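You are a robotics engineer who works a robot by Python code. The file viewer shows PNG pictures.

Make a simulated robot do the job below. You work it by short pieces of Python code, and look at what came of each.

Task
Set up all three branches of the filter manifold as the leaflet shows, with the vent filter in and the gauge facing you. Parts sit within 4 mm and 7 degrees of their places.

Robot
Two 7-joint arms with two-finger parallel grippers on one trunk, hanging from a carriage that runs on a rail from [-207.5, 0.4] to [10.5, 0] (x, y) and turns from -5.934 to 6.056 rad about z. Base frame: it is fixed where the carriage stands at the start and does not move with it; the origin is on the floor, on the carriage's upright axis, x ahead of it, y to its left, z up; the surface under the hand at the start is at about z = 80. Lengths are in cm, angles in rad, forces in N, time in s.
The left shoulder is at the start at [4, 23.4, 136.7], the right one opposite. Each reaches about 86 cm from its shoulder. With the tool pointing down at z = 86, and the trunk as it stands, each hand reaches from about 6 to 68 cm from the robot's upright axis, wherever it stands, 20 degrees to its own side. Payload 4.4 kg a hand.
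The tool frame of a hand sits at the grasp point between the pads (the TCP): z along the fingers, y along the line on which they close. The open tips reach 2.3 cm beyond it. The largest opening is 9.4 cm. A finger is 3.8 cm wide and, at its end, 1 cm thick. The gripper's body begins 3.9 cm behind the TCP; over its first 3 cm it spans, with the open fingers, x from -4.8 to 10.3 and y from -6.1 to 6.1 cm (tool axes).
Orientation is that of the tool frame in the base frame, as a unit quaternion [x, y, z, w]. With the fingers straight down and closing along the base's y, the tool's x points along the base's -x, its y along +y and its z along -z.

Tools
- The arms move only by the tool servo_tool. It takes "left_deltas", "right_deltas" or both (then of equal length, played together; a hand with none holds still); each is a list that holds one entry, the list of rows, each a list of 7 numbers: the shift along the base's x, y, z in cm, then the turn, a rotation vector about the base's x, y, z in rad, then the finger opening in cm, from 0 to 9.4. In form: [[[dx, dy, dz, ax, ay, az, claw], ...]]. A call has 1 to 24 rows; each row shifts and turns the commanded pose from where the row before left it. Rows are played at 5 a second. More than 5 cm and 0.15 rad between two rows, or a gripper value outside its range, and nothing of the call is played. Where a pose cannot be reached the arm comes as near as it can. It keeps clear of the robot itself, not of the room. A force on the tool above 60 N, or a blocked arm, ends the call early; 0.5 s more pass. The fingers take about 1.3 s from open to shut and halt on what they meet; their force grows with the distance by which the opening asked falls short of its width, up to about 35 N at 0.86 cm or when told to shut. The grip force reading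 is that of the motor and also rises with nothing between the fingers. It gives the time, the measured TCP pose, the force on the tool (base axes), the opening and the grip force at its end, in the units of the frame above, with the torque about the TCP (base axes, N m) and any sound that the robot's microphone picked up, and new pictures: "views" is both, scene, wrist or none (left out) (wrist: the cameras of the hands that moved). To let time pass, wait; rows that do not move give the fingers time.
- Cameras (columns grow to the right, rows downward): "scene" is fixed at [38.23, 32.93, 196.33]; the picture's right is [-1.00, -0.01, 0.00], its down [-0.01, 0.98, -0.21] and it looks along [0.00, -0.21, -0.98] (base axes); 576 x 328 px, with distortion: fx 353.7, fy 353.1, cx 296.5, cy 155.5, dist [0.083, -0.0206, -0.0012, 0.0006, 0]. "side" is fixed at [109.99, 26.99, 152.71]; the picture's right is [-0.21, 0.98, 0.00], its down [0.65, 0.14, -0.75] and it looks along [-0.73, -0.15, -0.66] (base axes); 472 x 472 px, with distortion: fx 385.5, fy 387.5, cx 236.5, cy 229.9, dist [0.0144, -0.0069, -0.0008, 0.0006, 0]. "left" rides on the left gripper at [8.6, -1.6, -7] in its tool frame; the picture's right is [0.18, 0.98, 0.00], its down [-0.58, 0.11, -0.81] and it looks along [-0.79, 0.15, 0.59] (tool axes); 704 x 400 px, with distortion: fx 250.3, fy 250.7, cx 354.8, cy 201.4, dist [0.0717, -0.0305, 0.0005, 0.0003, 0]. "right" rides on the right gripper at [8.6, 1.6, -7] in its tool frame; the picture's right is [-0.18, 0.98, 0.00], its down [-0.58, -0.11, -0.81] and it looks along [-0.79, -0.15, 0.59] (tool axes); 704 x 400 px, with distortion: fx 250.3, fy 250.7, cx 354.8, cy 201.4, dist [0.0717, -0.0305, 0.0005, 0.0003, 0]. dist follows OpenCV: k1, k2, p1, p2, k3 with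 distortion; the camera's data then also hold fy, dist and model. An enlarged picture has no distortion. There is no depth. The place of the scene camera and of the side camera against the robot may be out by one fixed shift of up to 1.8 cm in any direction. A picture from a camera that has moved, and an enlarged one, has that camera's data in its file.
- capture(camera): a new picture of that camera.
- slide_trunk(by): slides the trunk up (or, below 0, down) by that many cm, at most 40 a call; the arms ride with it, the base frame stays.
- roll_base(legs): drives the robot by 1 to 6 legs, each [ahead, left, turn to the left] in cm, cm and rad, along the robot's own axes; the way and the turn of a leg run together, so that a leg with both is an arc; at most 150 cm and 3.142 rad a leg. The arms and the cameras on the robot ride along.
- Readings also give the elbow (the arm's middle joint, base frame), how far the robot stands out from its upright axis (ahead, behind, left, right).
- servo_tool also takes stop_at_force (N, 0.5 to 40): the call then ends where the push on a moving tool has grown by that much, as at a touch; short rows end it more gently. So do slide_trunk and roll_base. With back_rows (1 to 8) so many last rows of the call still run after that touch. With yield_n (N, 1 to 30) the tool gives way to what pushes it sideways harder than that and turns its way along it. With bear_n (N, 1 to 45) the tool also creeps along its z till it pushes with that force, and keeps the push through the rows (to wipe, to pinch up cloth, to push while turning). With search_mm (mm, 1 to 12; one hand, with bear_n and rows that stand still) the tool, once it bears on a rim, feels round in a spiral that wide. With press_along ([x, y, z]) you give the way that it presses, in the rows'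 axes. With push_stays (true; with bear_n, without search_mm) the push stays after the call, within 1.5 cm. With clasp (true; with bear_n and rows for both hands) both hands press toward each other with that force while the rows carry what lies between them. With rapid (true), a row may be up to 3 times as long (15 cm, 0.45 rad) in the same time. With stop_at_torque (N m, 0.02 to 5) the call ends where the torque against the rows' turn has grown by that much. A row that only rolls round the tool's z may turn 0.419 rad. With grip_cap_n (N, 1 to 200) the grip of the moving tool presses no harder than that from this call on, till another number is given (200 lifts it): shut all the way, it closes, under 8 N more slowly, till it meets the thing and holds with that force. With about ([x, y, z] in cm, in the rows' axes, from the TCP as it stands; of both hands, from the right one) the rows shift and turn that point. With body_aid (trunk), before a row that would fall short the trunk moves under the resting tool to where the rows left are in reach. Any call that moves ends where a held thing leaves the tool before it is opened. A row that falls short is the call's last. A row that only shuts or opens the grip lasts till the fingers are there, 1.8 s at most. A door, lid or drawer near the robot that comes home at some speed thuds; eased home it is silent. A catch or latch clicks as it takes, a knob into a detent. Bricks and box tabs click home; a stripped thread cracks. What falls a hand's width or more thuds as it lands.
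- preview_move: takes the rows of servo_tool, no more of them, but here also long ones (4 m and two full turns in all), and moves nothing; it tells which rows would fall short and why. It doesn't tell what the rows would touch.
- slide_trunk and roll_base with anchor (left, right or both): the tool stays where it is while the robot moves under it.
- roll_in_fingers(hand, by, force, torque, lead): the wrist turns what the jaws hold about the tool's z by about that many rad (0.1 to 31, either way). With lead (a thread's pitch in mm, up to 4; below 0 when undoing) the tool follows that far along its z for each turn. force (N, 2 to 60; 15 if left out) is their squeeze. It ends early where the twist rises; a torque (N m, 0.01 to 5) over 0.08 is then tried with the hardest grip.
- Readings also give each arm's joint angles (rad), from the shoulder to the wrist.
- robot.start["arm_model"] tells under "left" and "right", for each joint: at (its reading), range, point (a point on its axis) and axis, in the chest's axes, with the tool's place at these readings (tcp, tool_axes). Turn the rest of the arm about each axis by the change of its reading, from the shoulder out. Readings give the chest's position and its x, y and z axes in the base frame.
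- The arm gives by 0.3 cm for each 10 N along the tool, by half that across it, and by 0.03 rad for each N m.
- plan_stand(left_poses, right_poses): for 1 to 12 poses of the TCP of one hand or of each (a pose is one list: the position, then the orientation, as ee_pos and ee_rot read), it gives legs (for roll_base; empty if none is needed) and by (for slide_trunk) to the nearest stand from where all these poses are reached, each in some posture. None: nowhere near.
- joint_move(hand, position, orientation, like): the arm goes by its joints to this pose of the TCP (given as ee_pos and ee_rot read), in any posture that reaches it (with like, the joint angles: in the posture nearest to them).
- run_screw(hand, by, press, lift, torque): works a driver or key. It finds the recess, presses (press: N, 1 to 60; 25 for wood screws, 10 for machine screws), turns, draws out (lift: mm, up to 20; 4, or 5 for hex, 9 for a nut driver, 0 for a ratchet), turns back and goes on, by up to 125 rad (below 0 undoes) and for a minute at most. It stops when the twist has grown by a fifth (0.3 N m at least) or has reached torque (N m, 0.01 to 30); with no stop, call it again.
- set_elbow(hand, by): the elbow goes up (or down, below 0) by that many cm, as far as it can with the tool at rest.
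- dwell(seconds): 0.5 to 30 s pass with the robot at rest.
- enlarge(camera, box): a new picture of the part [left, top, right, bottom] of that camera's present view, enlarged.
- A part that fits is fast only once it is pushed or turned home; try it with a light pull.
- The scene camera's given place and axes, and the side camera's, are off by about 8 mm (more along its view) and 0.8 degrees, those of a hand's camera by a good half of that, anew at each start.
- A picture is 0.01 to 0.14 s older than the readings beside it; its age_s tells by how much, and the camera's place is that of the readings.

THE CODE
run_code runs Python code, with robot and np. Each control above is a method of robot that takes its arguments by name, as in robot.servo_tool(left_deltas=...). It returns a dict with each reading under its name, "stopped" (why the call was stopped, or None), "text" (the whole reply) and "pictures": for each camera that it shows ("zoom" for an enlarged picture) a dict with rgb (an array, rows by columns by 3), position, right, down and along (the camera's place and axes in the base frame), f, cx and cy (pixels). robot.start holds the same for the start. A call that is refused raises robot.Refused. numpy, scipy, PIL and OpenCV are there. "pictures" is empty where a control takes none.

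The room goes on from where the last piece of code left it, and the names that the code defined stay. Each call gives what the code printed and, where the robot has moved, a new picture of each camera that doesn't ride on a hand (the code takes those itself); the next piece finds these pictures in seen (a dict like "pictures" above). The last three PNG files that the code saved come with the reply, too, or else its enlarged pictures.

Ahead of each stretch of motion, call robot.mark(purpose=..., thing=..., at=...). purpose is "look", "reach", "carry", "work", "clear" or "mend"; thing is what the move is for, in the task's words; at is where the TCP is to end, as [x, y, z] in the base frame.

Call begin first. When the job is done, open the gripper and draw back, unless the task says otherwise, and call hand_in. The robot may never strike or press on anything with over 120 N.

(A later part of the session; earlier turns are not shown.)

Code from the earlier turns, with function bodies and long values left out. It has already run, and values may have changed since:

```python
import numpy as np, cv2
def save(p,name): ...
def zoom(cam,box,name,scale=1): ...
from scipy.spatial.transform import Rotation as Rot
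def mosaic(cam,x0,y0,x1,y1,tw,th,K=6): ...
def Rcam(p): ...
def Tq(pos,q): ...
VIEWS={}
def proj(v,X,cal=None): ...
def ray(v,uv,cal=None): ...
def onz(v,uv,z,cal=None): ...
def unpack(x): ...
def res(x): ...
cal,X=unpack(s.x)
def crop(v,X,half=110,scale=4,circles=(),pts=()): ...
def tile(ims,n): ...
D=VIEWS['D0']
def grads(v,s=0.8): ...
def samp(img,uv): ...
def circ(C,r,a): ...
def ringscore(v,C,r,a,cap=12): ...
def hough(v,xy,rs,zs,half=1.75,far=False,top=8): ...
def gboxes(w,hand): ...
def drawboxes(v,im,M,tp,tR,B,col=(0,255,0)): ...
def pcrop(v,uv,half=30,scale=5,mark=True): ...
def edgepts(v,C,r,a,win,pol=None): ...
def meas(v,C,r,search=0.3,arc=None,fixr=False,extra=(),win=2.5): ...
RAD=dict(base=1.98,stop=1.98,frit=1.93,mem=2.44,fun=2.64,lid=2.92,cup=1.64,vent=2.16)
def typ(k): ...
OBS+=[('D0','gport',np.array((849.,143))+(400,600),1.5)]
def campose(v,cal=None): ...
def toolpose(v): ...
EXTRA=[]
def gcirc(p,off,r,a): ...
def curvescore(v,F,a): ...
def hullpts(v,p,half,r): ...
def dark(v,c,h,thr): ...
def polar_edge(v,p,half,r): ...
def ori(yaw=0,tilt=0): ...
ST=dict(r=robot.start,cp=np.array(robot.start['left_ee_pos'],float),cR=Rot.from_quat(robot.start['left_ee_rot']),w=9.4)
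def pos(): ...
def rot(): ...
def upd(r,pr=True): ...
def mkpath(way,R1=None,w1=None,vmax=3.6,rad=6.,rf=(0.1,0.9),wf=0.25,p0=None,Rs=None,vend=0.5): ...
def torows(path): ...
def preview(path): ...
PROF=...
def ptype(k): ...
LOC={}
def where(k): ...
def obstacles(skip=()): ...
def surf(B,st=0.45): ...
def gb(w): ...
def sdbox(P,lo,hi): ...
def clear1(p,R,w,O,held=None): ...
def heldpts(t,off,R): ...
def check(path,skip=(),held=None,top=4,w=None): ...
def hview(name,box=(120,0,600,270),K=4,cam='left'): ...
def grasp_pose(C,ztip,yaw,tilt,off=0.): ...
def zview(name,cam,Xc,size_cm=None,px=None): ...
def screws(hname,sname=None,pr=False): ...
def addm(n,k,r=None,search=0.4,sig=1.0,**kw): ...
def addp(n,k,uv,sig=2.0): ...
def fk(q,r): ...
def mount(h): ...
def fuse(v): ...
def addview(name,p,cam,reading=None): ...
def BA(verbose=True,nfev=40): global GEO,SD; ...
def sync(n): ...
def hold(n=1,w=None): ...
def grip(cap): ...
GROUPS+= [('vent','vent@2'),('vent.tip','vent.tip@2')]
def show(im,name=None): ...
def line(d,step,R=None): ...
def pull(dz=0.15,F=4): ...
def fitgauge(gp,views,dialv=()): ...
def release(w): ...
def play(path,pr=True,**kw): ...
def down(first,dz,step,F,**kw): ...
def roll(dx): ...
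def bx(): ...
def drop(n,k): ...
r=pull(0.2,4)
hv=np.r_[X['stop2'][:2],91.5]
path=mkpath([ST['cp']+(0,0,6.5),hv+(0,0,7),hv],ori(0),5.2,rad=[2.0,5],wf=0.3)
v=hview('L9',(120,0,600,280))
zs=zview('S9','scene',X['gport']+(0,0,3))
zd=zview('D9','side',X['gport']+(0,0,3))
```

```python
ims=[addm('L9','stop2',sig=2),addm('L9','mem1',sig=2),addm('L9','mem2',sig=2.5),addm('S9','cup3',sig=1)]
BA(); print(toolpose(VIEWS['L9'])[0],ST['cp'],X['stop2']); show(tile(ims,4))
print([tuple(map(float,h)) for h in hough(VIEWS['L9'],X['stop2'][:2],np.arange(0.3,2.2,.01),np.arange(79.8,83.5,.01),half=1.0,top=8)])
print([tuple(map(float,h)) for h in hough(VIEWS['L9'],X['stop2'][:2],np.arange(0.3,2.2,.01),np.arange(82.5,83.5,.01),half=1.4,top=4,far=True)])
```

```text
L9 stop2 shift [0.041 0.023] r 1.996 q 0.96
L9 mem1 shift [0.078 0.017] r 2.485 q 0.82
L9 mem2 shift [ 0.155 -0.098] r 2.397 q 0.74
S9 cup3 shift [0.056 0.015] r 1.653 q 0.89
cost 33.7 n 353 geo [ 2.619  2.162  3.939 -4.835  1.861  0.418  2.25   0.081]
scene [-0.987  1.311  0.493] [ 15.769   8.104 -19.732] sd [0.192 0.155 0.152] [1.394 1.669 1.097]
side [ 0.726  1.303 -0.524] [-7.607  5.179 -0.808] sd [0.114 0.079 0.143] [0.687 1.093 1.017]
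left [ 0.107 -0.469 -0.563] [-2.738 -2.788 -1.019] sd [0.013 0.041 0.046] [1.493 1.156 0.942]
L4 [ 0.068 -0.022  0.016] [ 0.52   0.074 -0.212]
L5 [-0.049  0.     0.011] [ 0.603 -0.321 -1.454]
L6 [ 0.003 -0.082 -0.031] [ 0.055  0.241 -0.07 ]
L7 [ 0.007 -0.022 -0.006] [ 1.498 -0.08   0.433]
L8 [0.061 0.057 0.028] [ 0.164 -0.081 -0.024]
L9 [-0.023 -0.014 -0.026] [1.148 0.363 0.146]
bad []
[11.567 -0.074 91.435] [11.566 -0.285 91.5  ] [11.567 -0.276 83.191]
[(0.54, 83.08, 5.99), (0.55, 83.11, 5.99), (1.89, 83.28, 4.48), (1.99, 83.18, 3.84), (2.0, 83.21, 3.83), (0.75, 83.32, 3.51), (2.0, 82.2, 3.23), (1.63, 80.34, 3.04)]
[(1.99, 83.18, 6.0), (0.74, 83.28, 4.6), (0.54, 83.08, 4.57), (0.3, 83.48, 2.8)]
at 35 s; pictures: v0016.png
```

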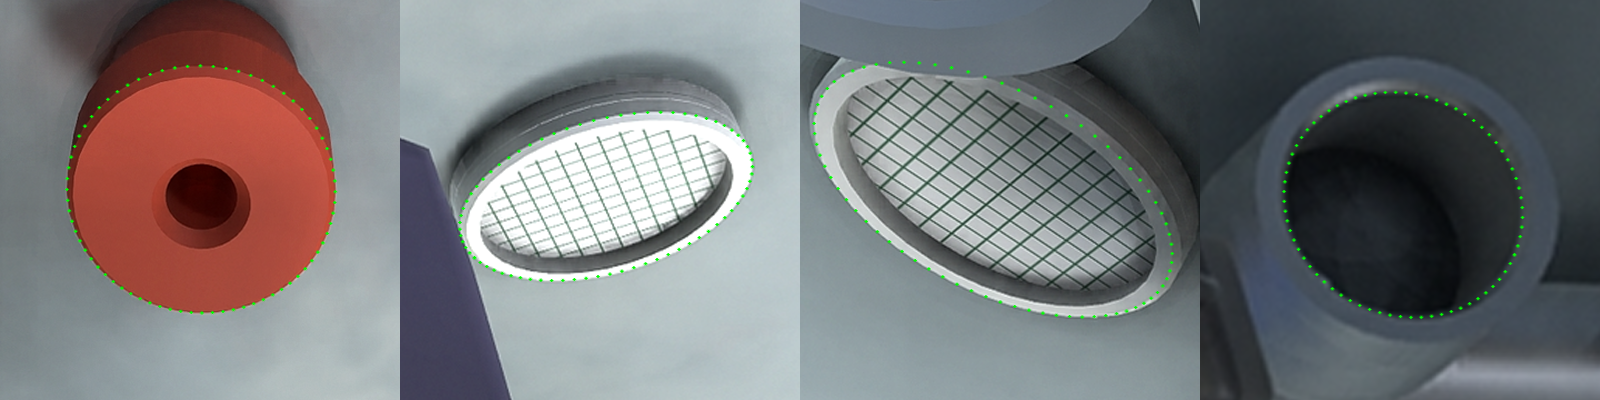

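```python
drop('L9','mem2')
g=np.r_[X['stop2'][:2]+(0,-.07),84.72]
path=mkpath([g],vmax=2.0); print(check(path,skip=('stop2',)))
play(path); grip(30)
v=hview('L10',(260,60,450,260)); print(v['dd'],v['tp']); screws('L10')
X['stop@10']=X['stop2'].copy(); GROUPS[3]=GROUPS[3]+('stop@10',)
ims=[addm('L10','stop@10',2.0,0.25,arc=[(-60,60),(130,230)],fixr=True,sig=2),addm('D_L10','stop@10',1.99,0.2,arc=[(-70,50),(130,190)],fixr=True)]
BA(False); tp,tR=toolpose(v); print(tp,ST['cp'],X['stop@10']-tp); show(tile(ims,2))
```

```text
[('cup2', 1.14), ('tube', 1.89), ('cup1', 2.73), ('lid2', 4.29)]
t 37.0 pos [11.52 -0.28 84.7 ] err [-0.047  0.066 -0.02 ] rerr [-2.  0. -4.] F [-0.1, 0.3, -0.2] T [-0.03, 0.01, 0.01] w 5.19 g 0.1 elb [19.38, 29.74, 112.17]  
t 38.0 pos [11.53 -0.28 84.7 ] err [-0.037  0.066 -0.02 ] rerr [-2.  0. -4.] F [0.3, -0.2, 0.3] T [0.0, -0.02, -0.01] w 3.86 g 27.7 elb [19.38, 29.74, 112.17]  
L10 camera in tool [ 8.6 -1.6 -7. ] rot [ 0. -0. -0.]
(array([0.147, 0.087, 0.031]), array([-3.113, -2.179,  3.197])) [11.603 -0.236 84.715]
screw -2 [-0.5   1.75] 2.79
screw 1 [-0.5  1. ] 2.85
screw 2 [-0.5  1. ] 3.18
L10 stop@10 shift [0.043 0.04 ] r 2.014 q 0.75
D_L10 stop@10 shift [-0.008  0.027] r 1.99 q 0.7
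[11.626 -0.247 84.668] [11.567 -0.346 84.72 ] [-0.057 -0.007 -1.469]
at 38 s; pictures: scene, side, v0017.png
```

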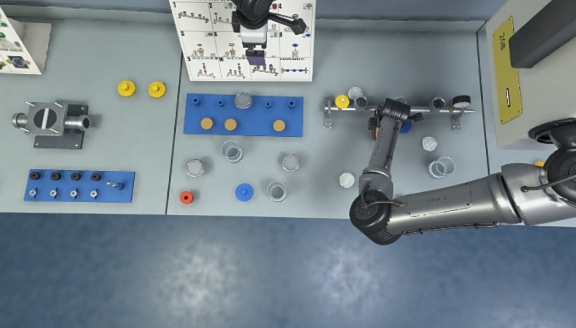

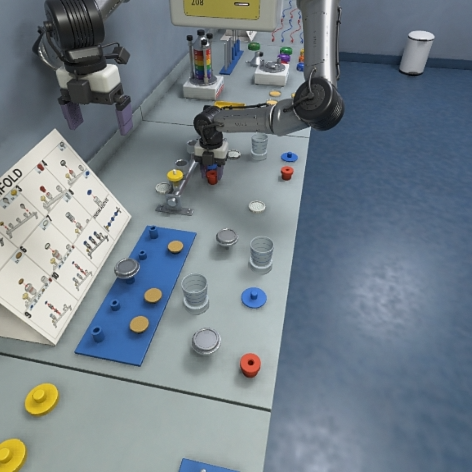

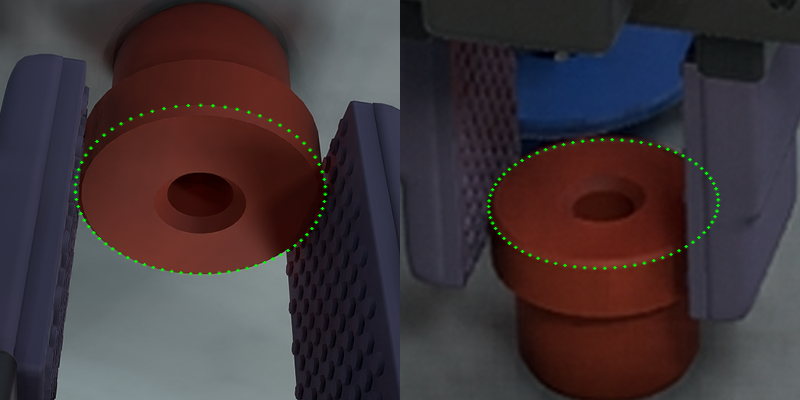

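```python
ST['cp']+=(.04,.08,-.04); ST['cR']=Rot.from_rotvec([-.002,0,-.002])*ST['cR']
OFF=X['stop@10']-tp; LOC['stop2']=None; H=heldpts('stop',OFF+(0,0,.1),ST['cR'])
tgt=np.r_[X['cup1'][:2]-OFF[:2],95.75]
path=mkpath([ST['cp']+(0,0,13.5),tgt+(0,0,2.5),tgt+(0,0,.6)],ori(0),rad=[4,2.5]); path+=[(tgt+(0,0,z),ori(0),0.) for z in(.3,.1,0)]
print(len(path),check(path,held=H,w=3.9),preview(path))
robot.mark(purpose='carry',thing='red stopper to cup 1',at=[float(tgt[0]),float(tgt[1]),93.0])
play(path)
v=hview('L11',(230,30,480,260)); print(v['dd'],v['tp']); screws('L11'); zd=zview('D11','side',X['cup1']+(0,0,2))
show(tile([v['rgb'][100:1044,900:1900],cv2.resize(zd['rgb'],None,fx=2,fy=2,interpolation=cv2.INTER_CUBIC)],2))
```

```text
13 [('cup1', 0.67), ('cup2', 1.23), ('vent', 2.29), ('tube', 2.76)] every row is in reach
t 40.9 pos [18.52 -7.62 95.74] err [-0.062 -0.023 -0.01 ] rerr [-2.  0. -4.] F [-0.1, 0.3, -1.0] T [-0.02, -0.02, -0.01] w 3.81 g 25.3 elb [24.32, 23.89, 117.41]  
L11 camera in tool [ 8.6 -1.6 -7. ] rot [ 0.  0. -0.]
(array([ 0.121, -0.028,  0.012]), array([-1.611, -0.934,  1.349])) [18.58  -7.634 95.746]
screw -2 [ 0.   -0.75] 2.05
screw 1 [-0.25 -0.25] 2.65
screw 2 [-0.25  0.25] 2.79
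at 41 s; pictures: scene, side, v0018.png
```

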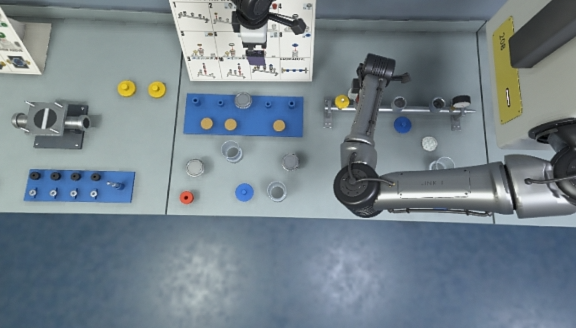

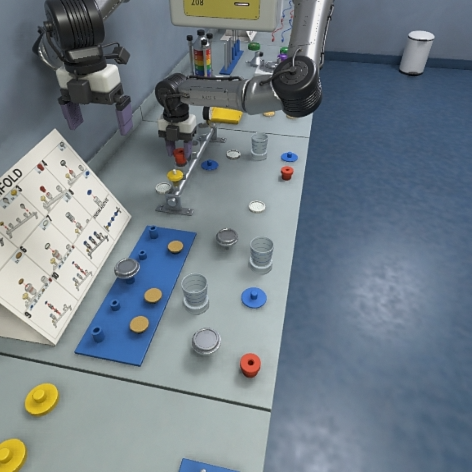

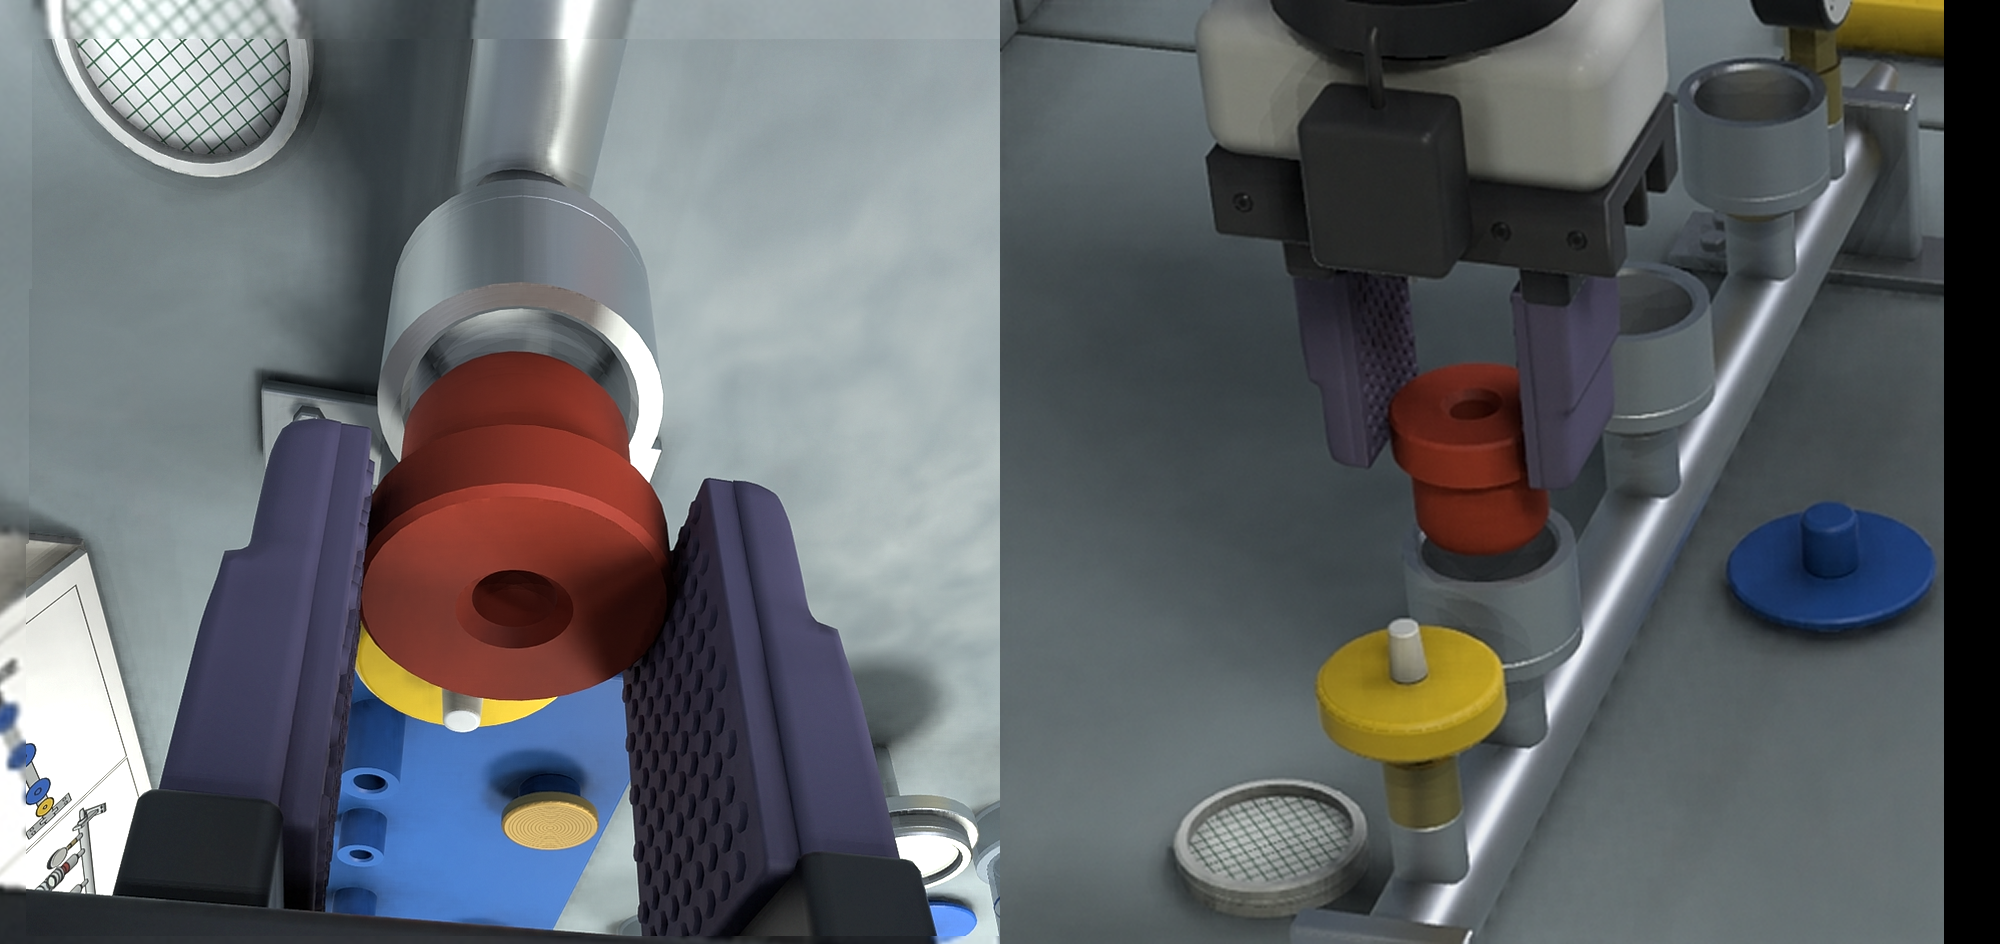

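```python
def samexy(a,b,s=0.015): EXTRA.append(lambda Xd:(Xd[a][:2]-Xd[b][:2])/s if a in Xd and b in Xd else np.zeros(2))
X['cup1.top']=X['cup1']+(0,0,.15); samexy('cup1','cup1.top')
X['stop@11']=v['tp']+OFF
ims=[addm('L11','cup1.top',2.13,0.2,arc=[(-100,100)],sig=1.5),addm('L11','stop@11',2.0,0.2,arc=[(-60,60),(130,230)],fixr=True,sig=2),addm('D11','stop@11',1.99,0.2,arc=[(-100,40),(150,260)],fixr=True),addm('L11','fritC',sig=1.5)]
addp('L11','sock5',(371+900,782+100)); addp('L11','sock4',(360+900,854+100))
BA(False); tp,tR=toolpose(v); print(tp,ST['cp'],X['stop@11']-tp,X['cup1.top'],'cup-stopper',X['cup1.top']-X['stop@11'])
B=X['stop@11']-(0,0,2.9)
show(tile(ims,4)); show(tile([crop(v,X['cup1.top'],200,2,[(B,1.6),(X['cup1.top'],2.13)]),crop(VIEWS['D11'],X['cup1.top']+(0,0,1),80,5,[(B,1.6),(X['cup1.top'],2.13)])],2))
```

```text
L11 cup1.top shift [-0.062  0.001] r 2.089 q 0.96
L11 stop@11 shift [-0.012 -0.004] r 2.0 q 0.85
D11 stop@11 shift [-0.073  0.007] r 1.99 q 0.51
L11 fritC shift [-0.052 -0.011] r 1.91 q 0.77
L11 sock5 off [ 1.07 -1.63]
L11 sock4 off [-1.071 -1.782]
[18.593 -7.635 95.762] [18.582 -7.597 95.75 ] [-0.087 -0.007 -1.455] [18.522 -7.601 90.514] cup-stopper [ 0.016  0.042 -3.794]
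at 41 s; pictures: v0019.png, v0020.png
```

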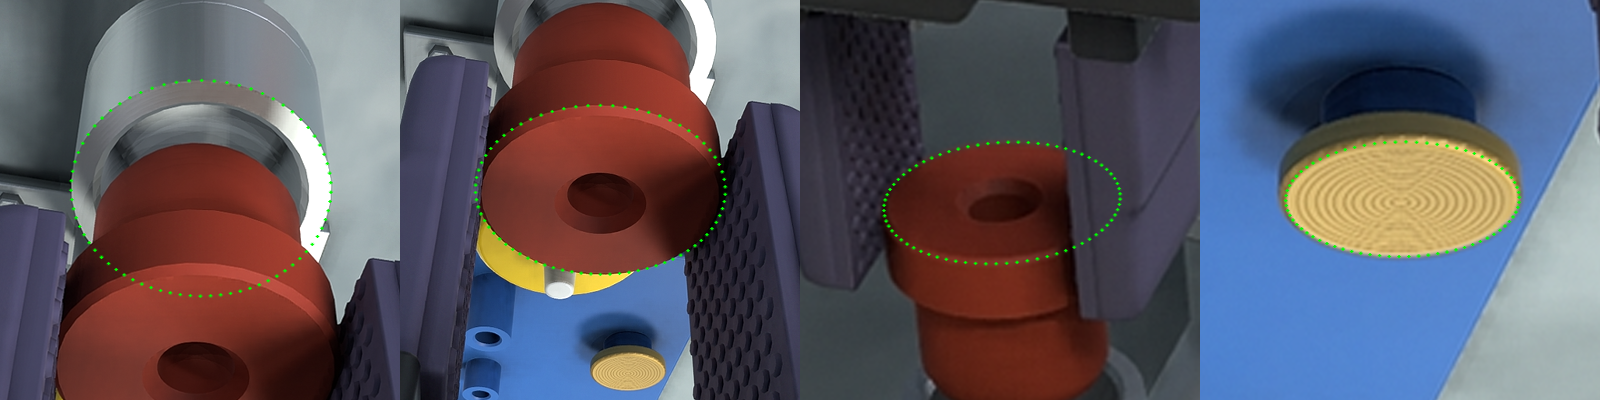

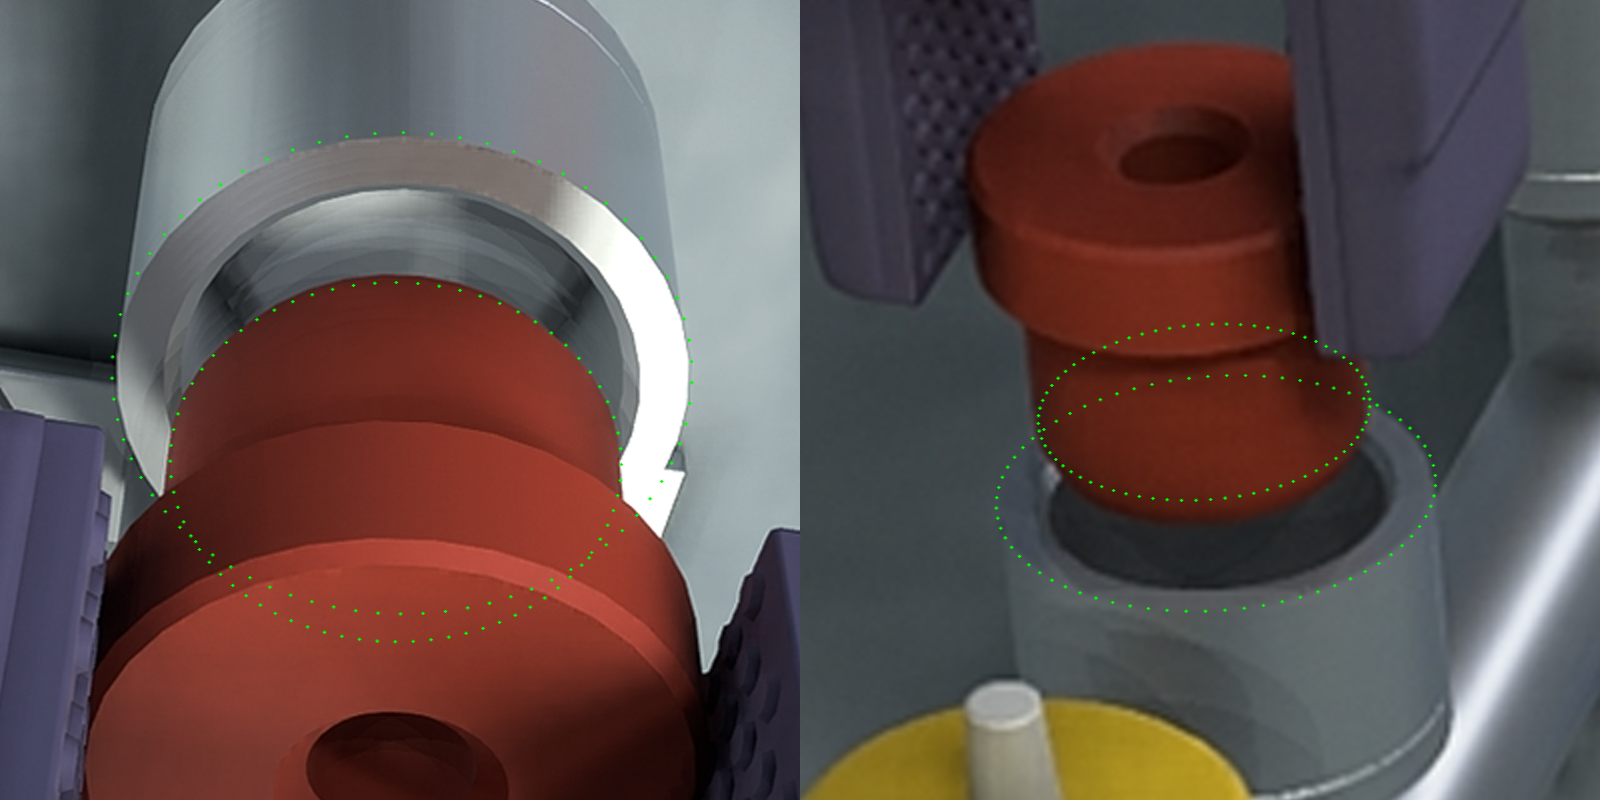

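```python
robot.mark(purpose='work',thing='press the stopper into cup 1',at=[18.6,-7.57,92.95])
r=down(ST['cp']+(.02,.025,-.4),2.9,0.25,10)
```

```text
t 44.3 pos [18.6  -7.53 93.06] err [-0.002  0.042  0.002] rerr [ 0.  0. -4.] F [-0.2, -0.5, 1.4] T [0.04, 0.01, 0.03] w 3.81 g 24.7 elb [23.59, 23.93, 116.7] STOP stopped in row 13 (left hand): the force on the tool changed by as much as was asked; the commanded pose now l ['heard: snap']
at 44 s; pictures: scene, side
```

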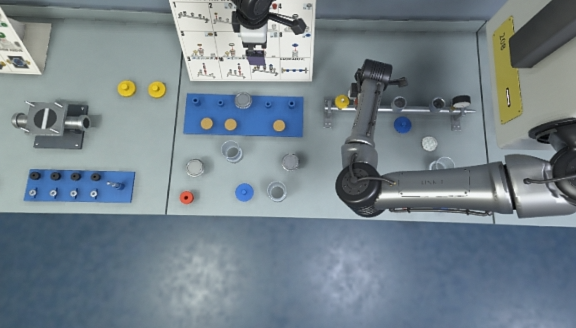

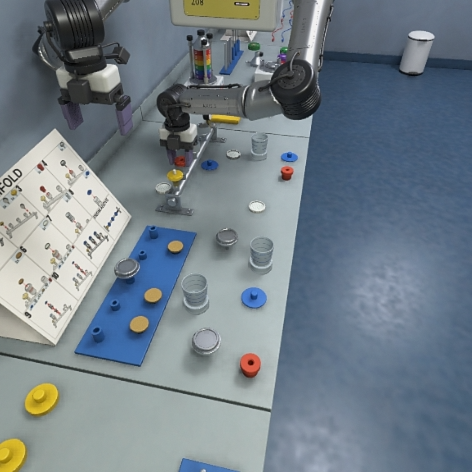

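```python
robot.mark(purpose='work',thing='light pull on the stopper',at=[18.6,-7.57,93.2])
r=pull(0.2,4)
if r['stopped']:
    LOC['stop2']=X['cup1.top']+(0,0,1.1)
    robot.mark(purpose='clear',thing='red stopper',at=[18.6,-7.57,97])
    release(5.2)
    hv=np.r_[X['base2'][:2],91.5]
    path=mkpath([ST['cp']+(0,0,4.5),hv+(0,0,6),hv+(0,0,.5)],ori(0),7.0,rad=[2.0,5],wf=0.2); path+=[(hv+(0,0,z),ori(0),7.0) for z in(.2,0)]
    c=check(path); print(len(path),c,preview(path),X['base2'])
    if c[0][1]>0.4:
        robot.mark(purpose='reach',thing='steel base for branch 1',at=[float(hv[0]),float(hv[1]),85.5])
        play(path)
        v=hview('L12',(120,0,600,280)); print(v['dd'],v['tp']); screws('L12'); show(v['rgb'][0:1150,450:2400])
        zd=zview('D12','side',X['cup1']+(0,0,1)); zs=zview('S12','scene',X['cup1']+(0,0,1)); show(cv2.resize(tile([zs['rgb'],zd['rgb']],2),None,fx=1.6,fy=1.6,interpolation=cv2.INTER_CUBIC))
```

```text
t 45.4 pos [18.6  -7.53 93.06] err [-0.002  0.042  0.002] rerr [ 0.  0. -4.] F [-0.3, -0.1, -0.6] T [0.04, 0.02, 0.01] w 3.81 g 25.0 elb [23.59, 23.93, 116.7] STOP stopped in row 3 (left hand): the force on the tool changed by as much as was asked; the commanded pose now li 
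t 46.1 pos [18.6  -7.54 93.06] err [-0.002  0.032  0.002] rerr [ 0.  0. -4.] F [0.4, -0.2, 0.4] T [-0.03, 0.03, -0.01] w 5.19 g 0.1 elb [23.59, 23.93, 116.7]  
15 [('stop2', 0.57), ('cup1', 1.17), ('vent', 2.76), ('fun2', 3.1)] every row is in reach [40.306 11.113 85.047]
t 49.6 pos [40.29 11.06 91.53] err [-0.016 -0.053  0.03 ] rerr [-2.  0. -4.] F [1.0, -0.1, 0.0] T [0.02, -0.01, 0.03] w 6.98 g 0.0 elb [23.38, 35.44, 121.38]  
L12 camera in tool [ 8.6 -1.6 -7. ] rot [-0.  0. -0.]
(array([ 0.056,  0.026, -0.015]), array([-2.729, -0.251,  1.536])) [40.318 11.073 91.522]
screw -2 [ 1.75 -0.5 ] 3.3
screw 1 [ 1.75 -0.75] 3.26
screw 2 [ 1.75 -0.75] 3.69
at 50 s; pictures: scene, side, v0021.png, v0022.png
```

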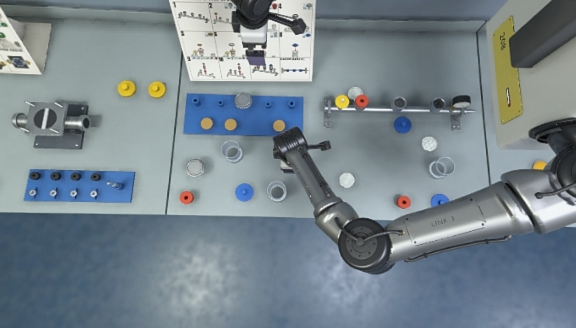

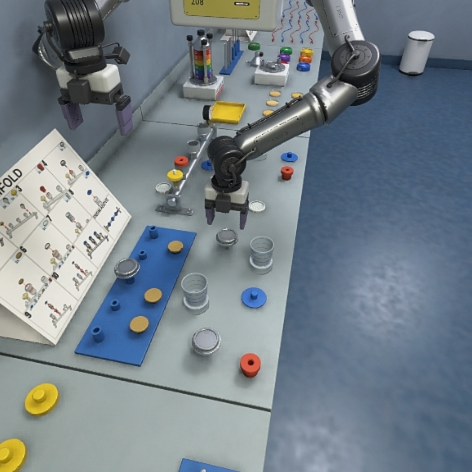

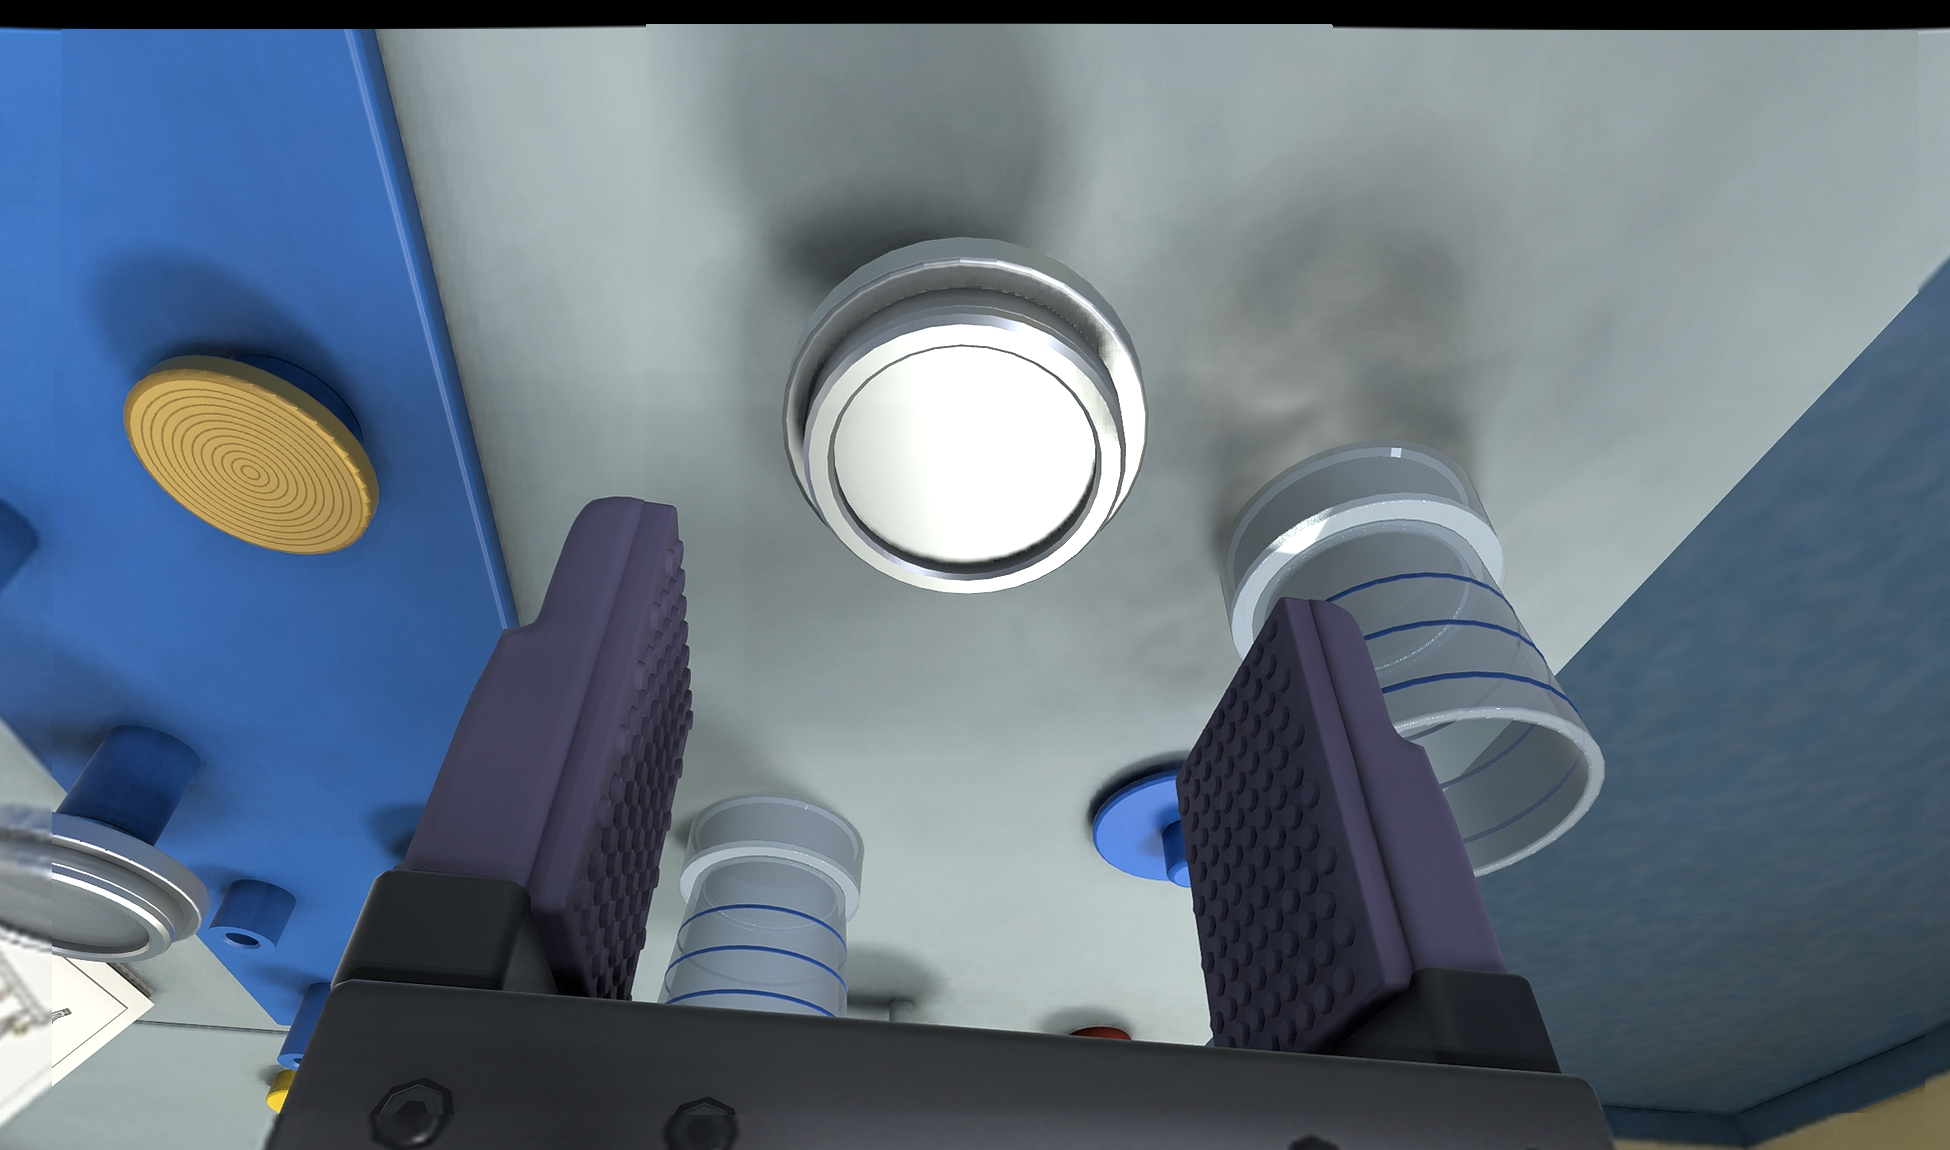

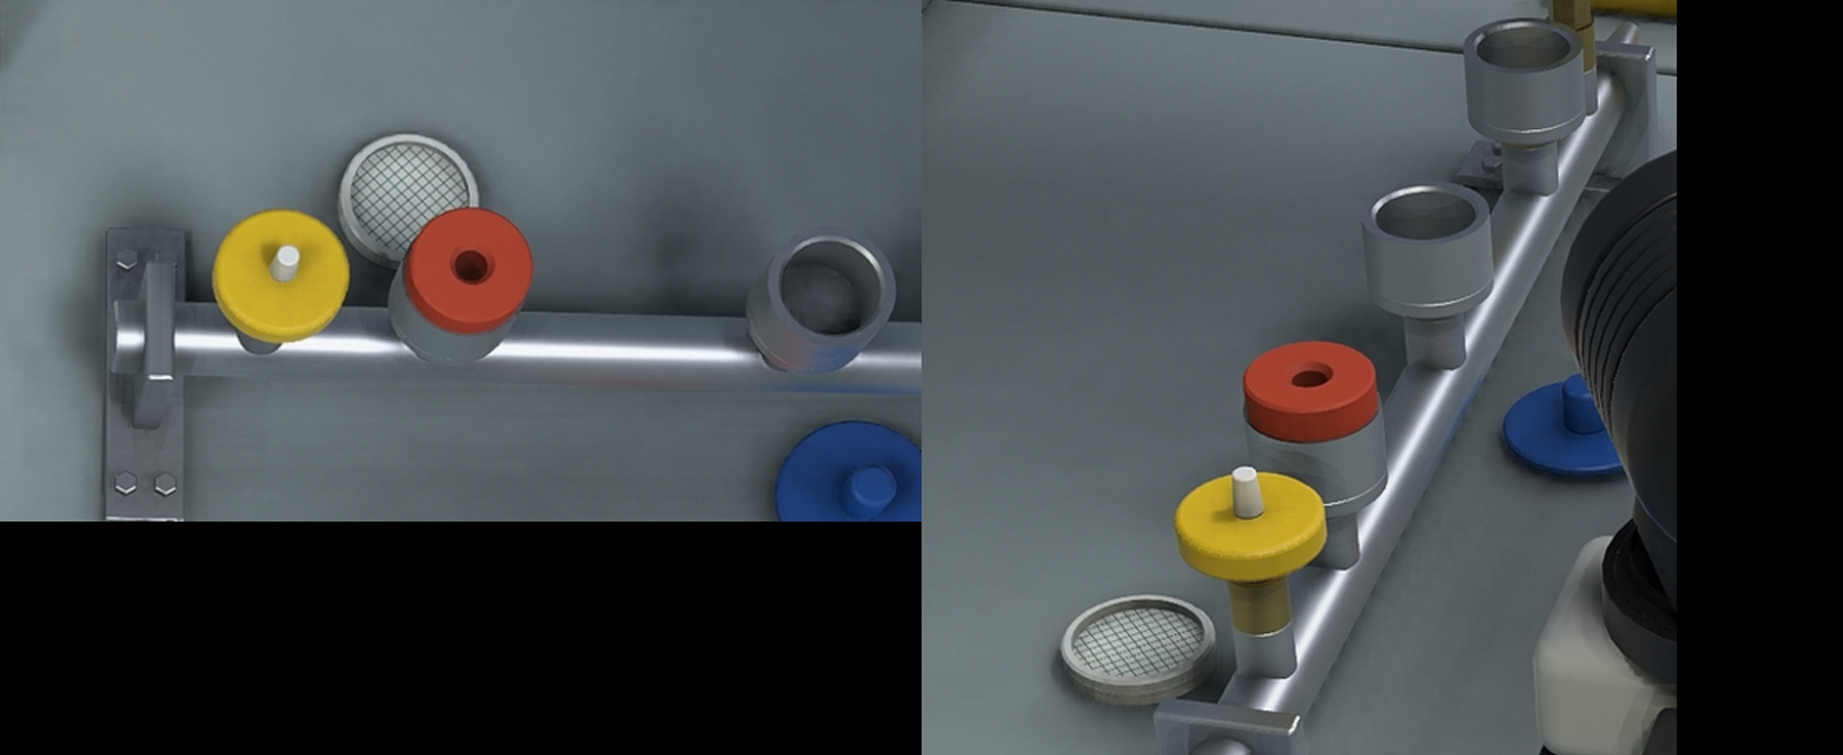

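```python
X['stopB1']=X['cup1.top']+(0,0,1.0); samexy('cup1','stopB1',0.03)
ims=[addm('L12','fritC',sig=2),addm('L12','fun2',sig=2),addm('S12','stopB1'),addm('D12','stopB1')]; addp('L12','sock2',(242+450,937))
drop('L1','base2'); drop('L3','base2'); drop('L3','fun2')
ims.append(addm('L12','base2',2.15,0.2,sig=2.5))
BA(); print(toolpose(VIEWS['L12'])[0],ST['cp'],X['base2'],X['stopB1']); show(tile(ims,5))
def hh(v,xy,r0,r1,z0,z1,**k): return [tuple(map(float,h)) for h in hough(v,xy,np.arange(r0,r1,.01),np.arange(z0,z1,.01),**k)]
print(hh(VIEWS['L12'],X['base2'][:2],1.8,3.1,83,85.4,half=1.3,top=12))
print(hh(VIEWS['L12'],X['base2'][:2],1.8,3.1,84,85.4,half=1.5,top=8,far=True))
print('frit',hh(VIEWS['L12'],X['fritC'][:2],1.7,2.2,81.6,82.9,half=1.5,top=6))
```

```text
L12 fritC shift [-0.026 -0.062] r 1.977 q 0.67
L12 fun2 shift [ 0.019 -0.076] r 2.628 q 0.47
S12 stopB1 shift [ 0.01  -0.036] r 1.995 q 0.93
D12 stopB1 shift [-0.035 -0.019] r 2.012 q 0.93
L12 sock2 off [-2.166 -2.981]
L12 base2 shift [ 0.153 -0.061] r 2.135 q 0.96
cost 35.4 n 396 geo [ 2.628  2.162  3.939 -4.835  1.863  0.419  2.249  0.084]
scene [-0.965  1.316  0.482] [ 15.856   7.846 -19.311] sd [0.187 0.152 0.144] [1.364 1.627 1.036]
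side [ 0.693  1.305 -0.542] [-7.633  5.427 -0.525] sd [0.109 0.076 0.137] [0.662 1.028 0.968]
left [ 0.109 -0.481 -0.568] [-3.701 -2.92  -1.162] sd [0.013 0.04  0.044] [1.413 1.09  0.94 ]
L7 [-0.004 -0.014 -0.007] [ 1.342 -0.095  0.242]
L8 [0.05  0.065 0.029] [ 0.116 -0.096 -0.019]
L9 [-0.017 -0.014 -0.014] [0.166 0.285 0.386]
L10 [ 0.027 -0.011 -0.047] [0.426 0.178 0.114]
L11 [ 0.006 -0.006  0.013] [-0.325 -0.214 -0.086]
L12 [-0.028  0.047  0.007] [-0.351 -0.996  1.171]
bad []
[40.29  11.12  91.529] [40.306 11.113 91.5  ] [40.409 11.093 85.057] [18.538 -7.606 91.547]
[(2.06, 85.03, 6.0), (2.05, 85.02, 6.0), (2.04, 85.02, 6.0), (2.04, 85.01, 6.0), (2.04, 85.0, 6.0), (2.05, 85.04, 6.0), (2.06, 85.04, 6.0), (2.04, 85.03, 6.0), (2.05, 85.03, 6.0), (2.05, 85.05, 6.0), (2.06, 85.05, 6.0), (2.06, 85.06, 6.0)]
[(2.39, 85.14, 6.0), (2.4, 85.13, 6.0), (2.4, 85.12, 6.0), (2.42, 85.09, 6.0), (2.43, 85.07, 6.0), (2.42, 85.08, 6.0), (2.41, 85.09, 6.0), (2.4, 85.11, 6.0)]
frit [(2.0, 82.58, 4.57), (1.99, 82.11, 4.48), (1.7, 82.64, 4.26), (1.92, 82.52, 4.25), (1.84, 82.65, 4.2), (1.84, 82.41, 4.12)]
at 50 s; pictures: v0023.png
```

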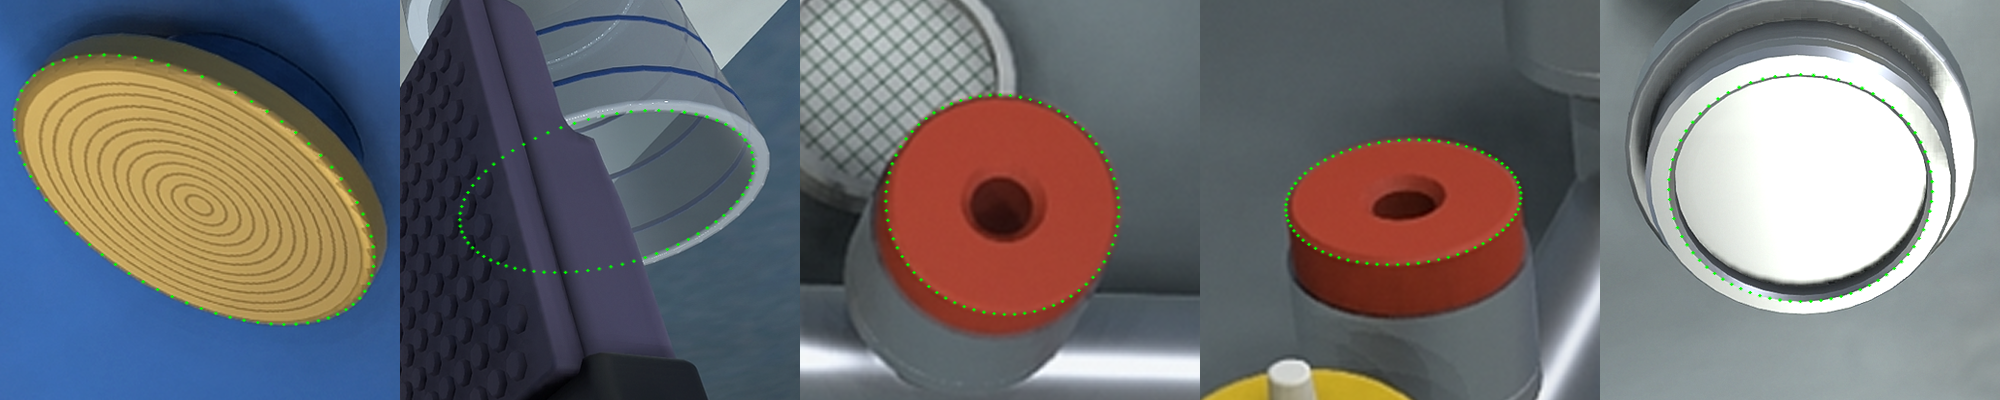

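```python
GROUPS[:]=[g for g in GROUPS if g!=('base1','base2')]
OBS[:]=[o for o in OBS if not(o[1] in('base1','baseM') and o[0]!='S0')]+[]
BA(False); print(X['base2'],SD['base2'],[(o[0],proj(VIEWS[o[0]],X['base2'])-o[2]) for o in OBS if o[1]=='base2'])
def ringscore(v,C,r,a,cap=60):
    uv=proj(v,circ(C,r,a)); t=proj(v,circ(C,r,a+1e-3))-uv; t/=np.linalg.norm(t,axis=-1,keepdims=True); n=np.stack([t[...,1],-t[...,0]],-1)
    gx,gy=grads(v); g=samp(gx,uv)*n[...,:1]+samp(gy,uv)*n[...,1:]
    return np.sqrt(np.minimum(np.linalg.norm(g,axis=-1),cap*3))
print(hh(VIEWS['L12'],X['base2'][:2],1.8,3.1,83,85.5,half=1.5,top=12))
print(hh(VIEWS['L12'],X['base2'][:2],1.8,3.1,84,85.5,half=1.5,top=8,far=True))
b=X['base2']; cs=[(b,2.135),(b,2.37),(b-(0,0,.13),2.5),(b-(0,0,.8),2.5),(b-(0,0,.85),2.8),(b-(0,0,1.45),2.8),(b-(0,0,.4),2.05)]
show(tile([crop(VIEWS['L12'],b-(0,0,.4),200,2.5,cs),crop(D,b-(0,0,1),100,5,cs+[(np.r_[b[:2],80.1],.5)])],2))
```

```text
[40.328 11.091 85.229] [0.075 0.049 0.13 ] [('S0', array([-0.189, -0.45 ])), ('L12', array([ 0.493, -0.153]))]
[(2.11, 85.24, 8.69), (2.03, 85.16, 8.42), (2.02, 85.06, 7.67), (2.39, 85.24, 6.91), (2.49, 85.14, 5.94), (2.83, 84.55, 5.51), (2.83, 84.3, 5.2), (2.83, 84.46, 5.19), (2.83, 84.37, 5.18), (2.49, 84.91, 4.65), (2.89, 84.44, 4.52), (2.88, 83.83, 4.52)]
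[(2.39, 85.23, 8.21), (2.11, 85.23, 7.46), (2.03, 85.15, 6.87), (2.06, 84.79, 6.81), (2.21, 84.6, 6.06), (2.59, 84.99, 5.64), (1.95, 85.43, 5.41), (2.17, 84.97, 5.27)]
at 50 s; pictures: v0024.png
```

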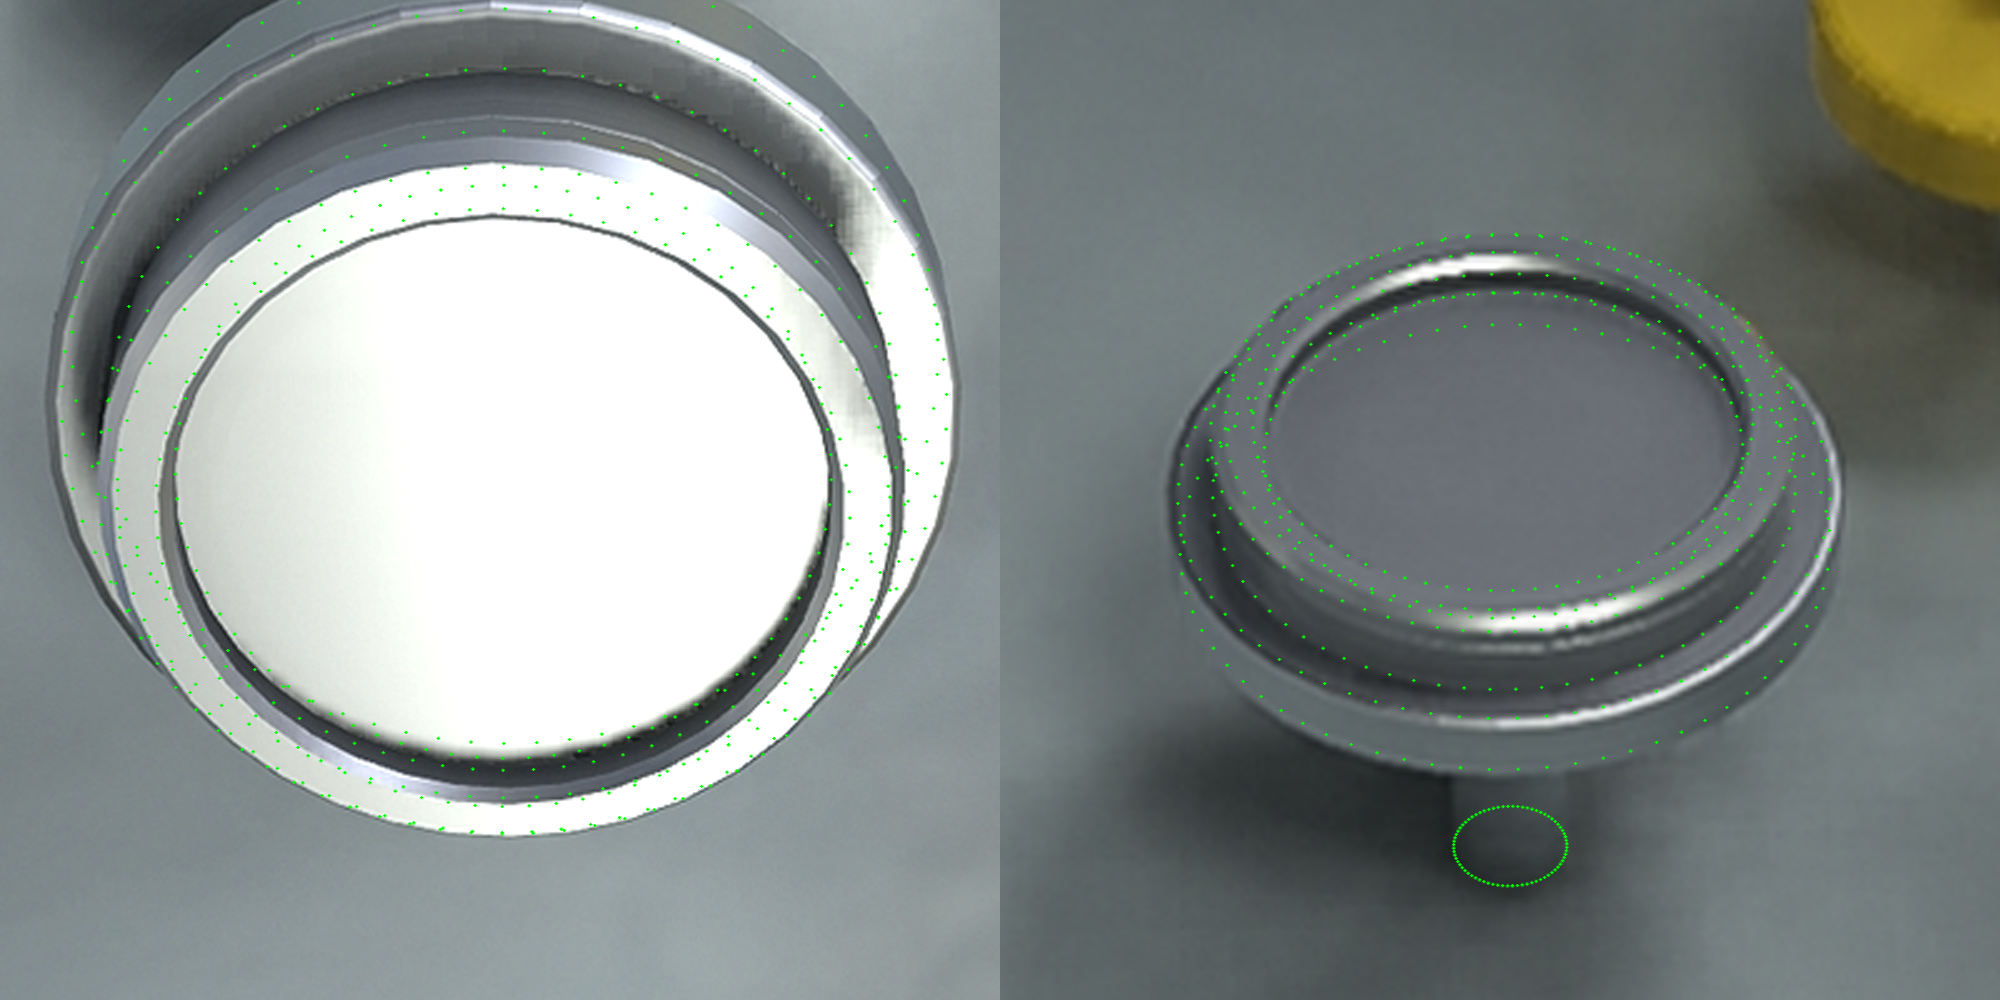

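```python
RAD['base']=2.11; PROF['base']=[(2.5,-.8,0),(2.9,-1.4,-.8),(.5,-5.2,-1.4)]
def mbase(n,k,search=0.25,sig=None,arc=None):
    v=VIEWS[n]
    if 'tp' in v: return addm(n,k,2.39,search,sig=sig or 1.5,arc=arc,fixr=True,extra=[(0,2.11)],win=2)
    return addm(n,k,2.11,search,sig=sig or 1.0,arc=arc,fixr=True,extra=[(0,2.39)],win=1.5)
X['base1'][2]=X['base2'][2]; X['baseM'][2]=X['base2'][2]+0.9
g=np.r_[X['base2'][:2],85.8]
path=mkpath([g],w1=6.6,vmax=2.0,wf=0); print(check(path,skip=('base2',)))
play(path); grip(30)
v=hview('L13',(240,60,470,260)); print(v['dd'],v['tp']); screws('L13')
X['base@13']=X['base2'].copy(); GROUPS.append(('base2','base@13'))
ims=[mbase('L13','base@13',arc=[(-60,60),(130,230)]),mbase('D_L13','base@13',0.15,arc=[(-80,60),(100,260)])]
BA(False); tp,tR=toolpose(v); print(tp,ST['cp'],X['base@13']-tp); b=X['base@13']
cs=[(b,2.11),(b,2.39),(b-(0,0,1.4),2.9),(b-(0,0,5.1),.5)]
show(tile([crop(v,b-(0,0,1),280,1.7,cs),crop(VIEWS['D_L13'],b-(0,0,2),100,4.7,cs)],2))
```

```text
[('fun2', 2.3), ('fritC', 6.76), ('lid1', 11.34), ('fun1', 11.67)]
t 51.0 pos [40.36 11.04 85.83] err [ 0.032 -0.051  0.03 ] rerr [-2.  0. -4.] F [0.5, 0.3, 0.4] T [0.02, 0.01, 0.03] w 6.63 g 0.0 elb [22.46, 33.74, 117.98]  
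t 52.1 pos [40.33 11.04 85.8 ] err [ 0.002 -0.051  0.   ] rerr [-2.  0. -4.] F [0.7, 0.8, 0.9] T [0.01, 0.02, -0.03] w 5.69 g 27.6 elb [22.46, 33.74, 117.98]  
L13 camera in tool [ 8.6 -1.6 -7. ] rot [-0.  0. -0.]
(array([ 0.006,  0.116, -0.037]), array([-3.242, -1.316, -0.37 ])) [40.333 11.098 85.782]
screw -2 [ 1.   -0.25] 3.04
screw 1 [ 1.25 -0.5 ] 3.1
screw 2 [0.75 0.  ] 3.34
L13 base@13 shift [-0.009 -0.005] r 2.383 q 0.91
D_L13 base@13 shift [0.043 0.023] r 2.11 q 0.57
[40.324 11.127 85.791] [40.328 11.091 85.8  ] [ 0.024 -0.009 -0.581]
at 52 s; pictures: scene, side, v0025.png
```

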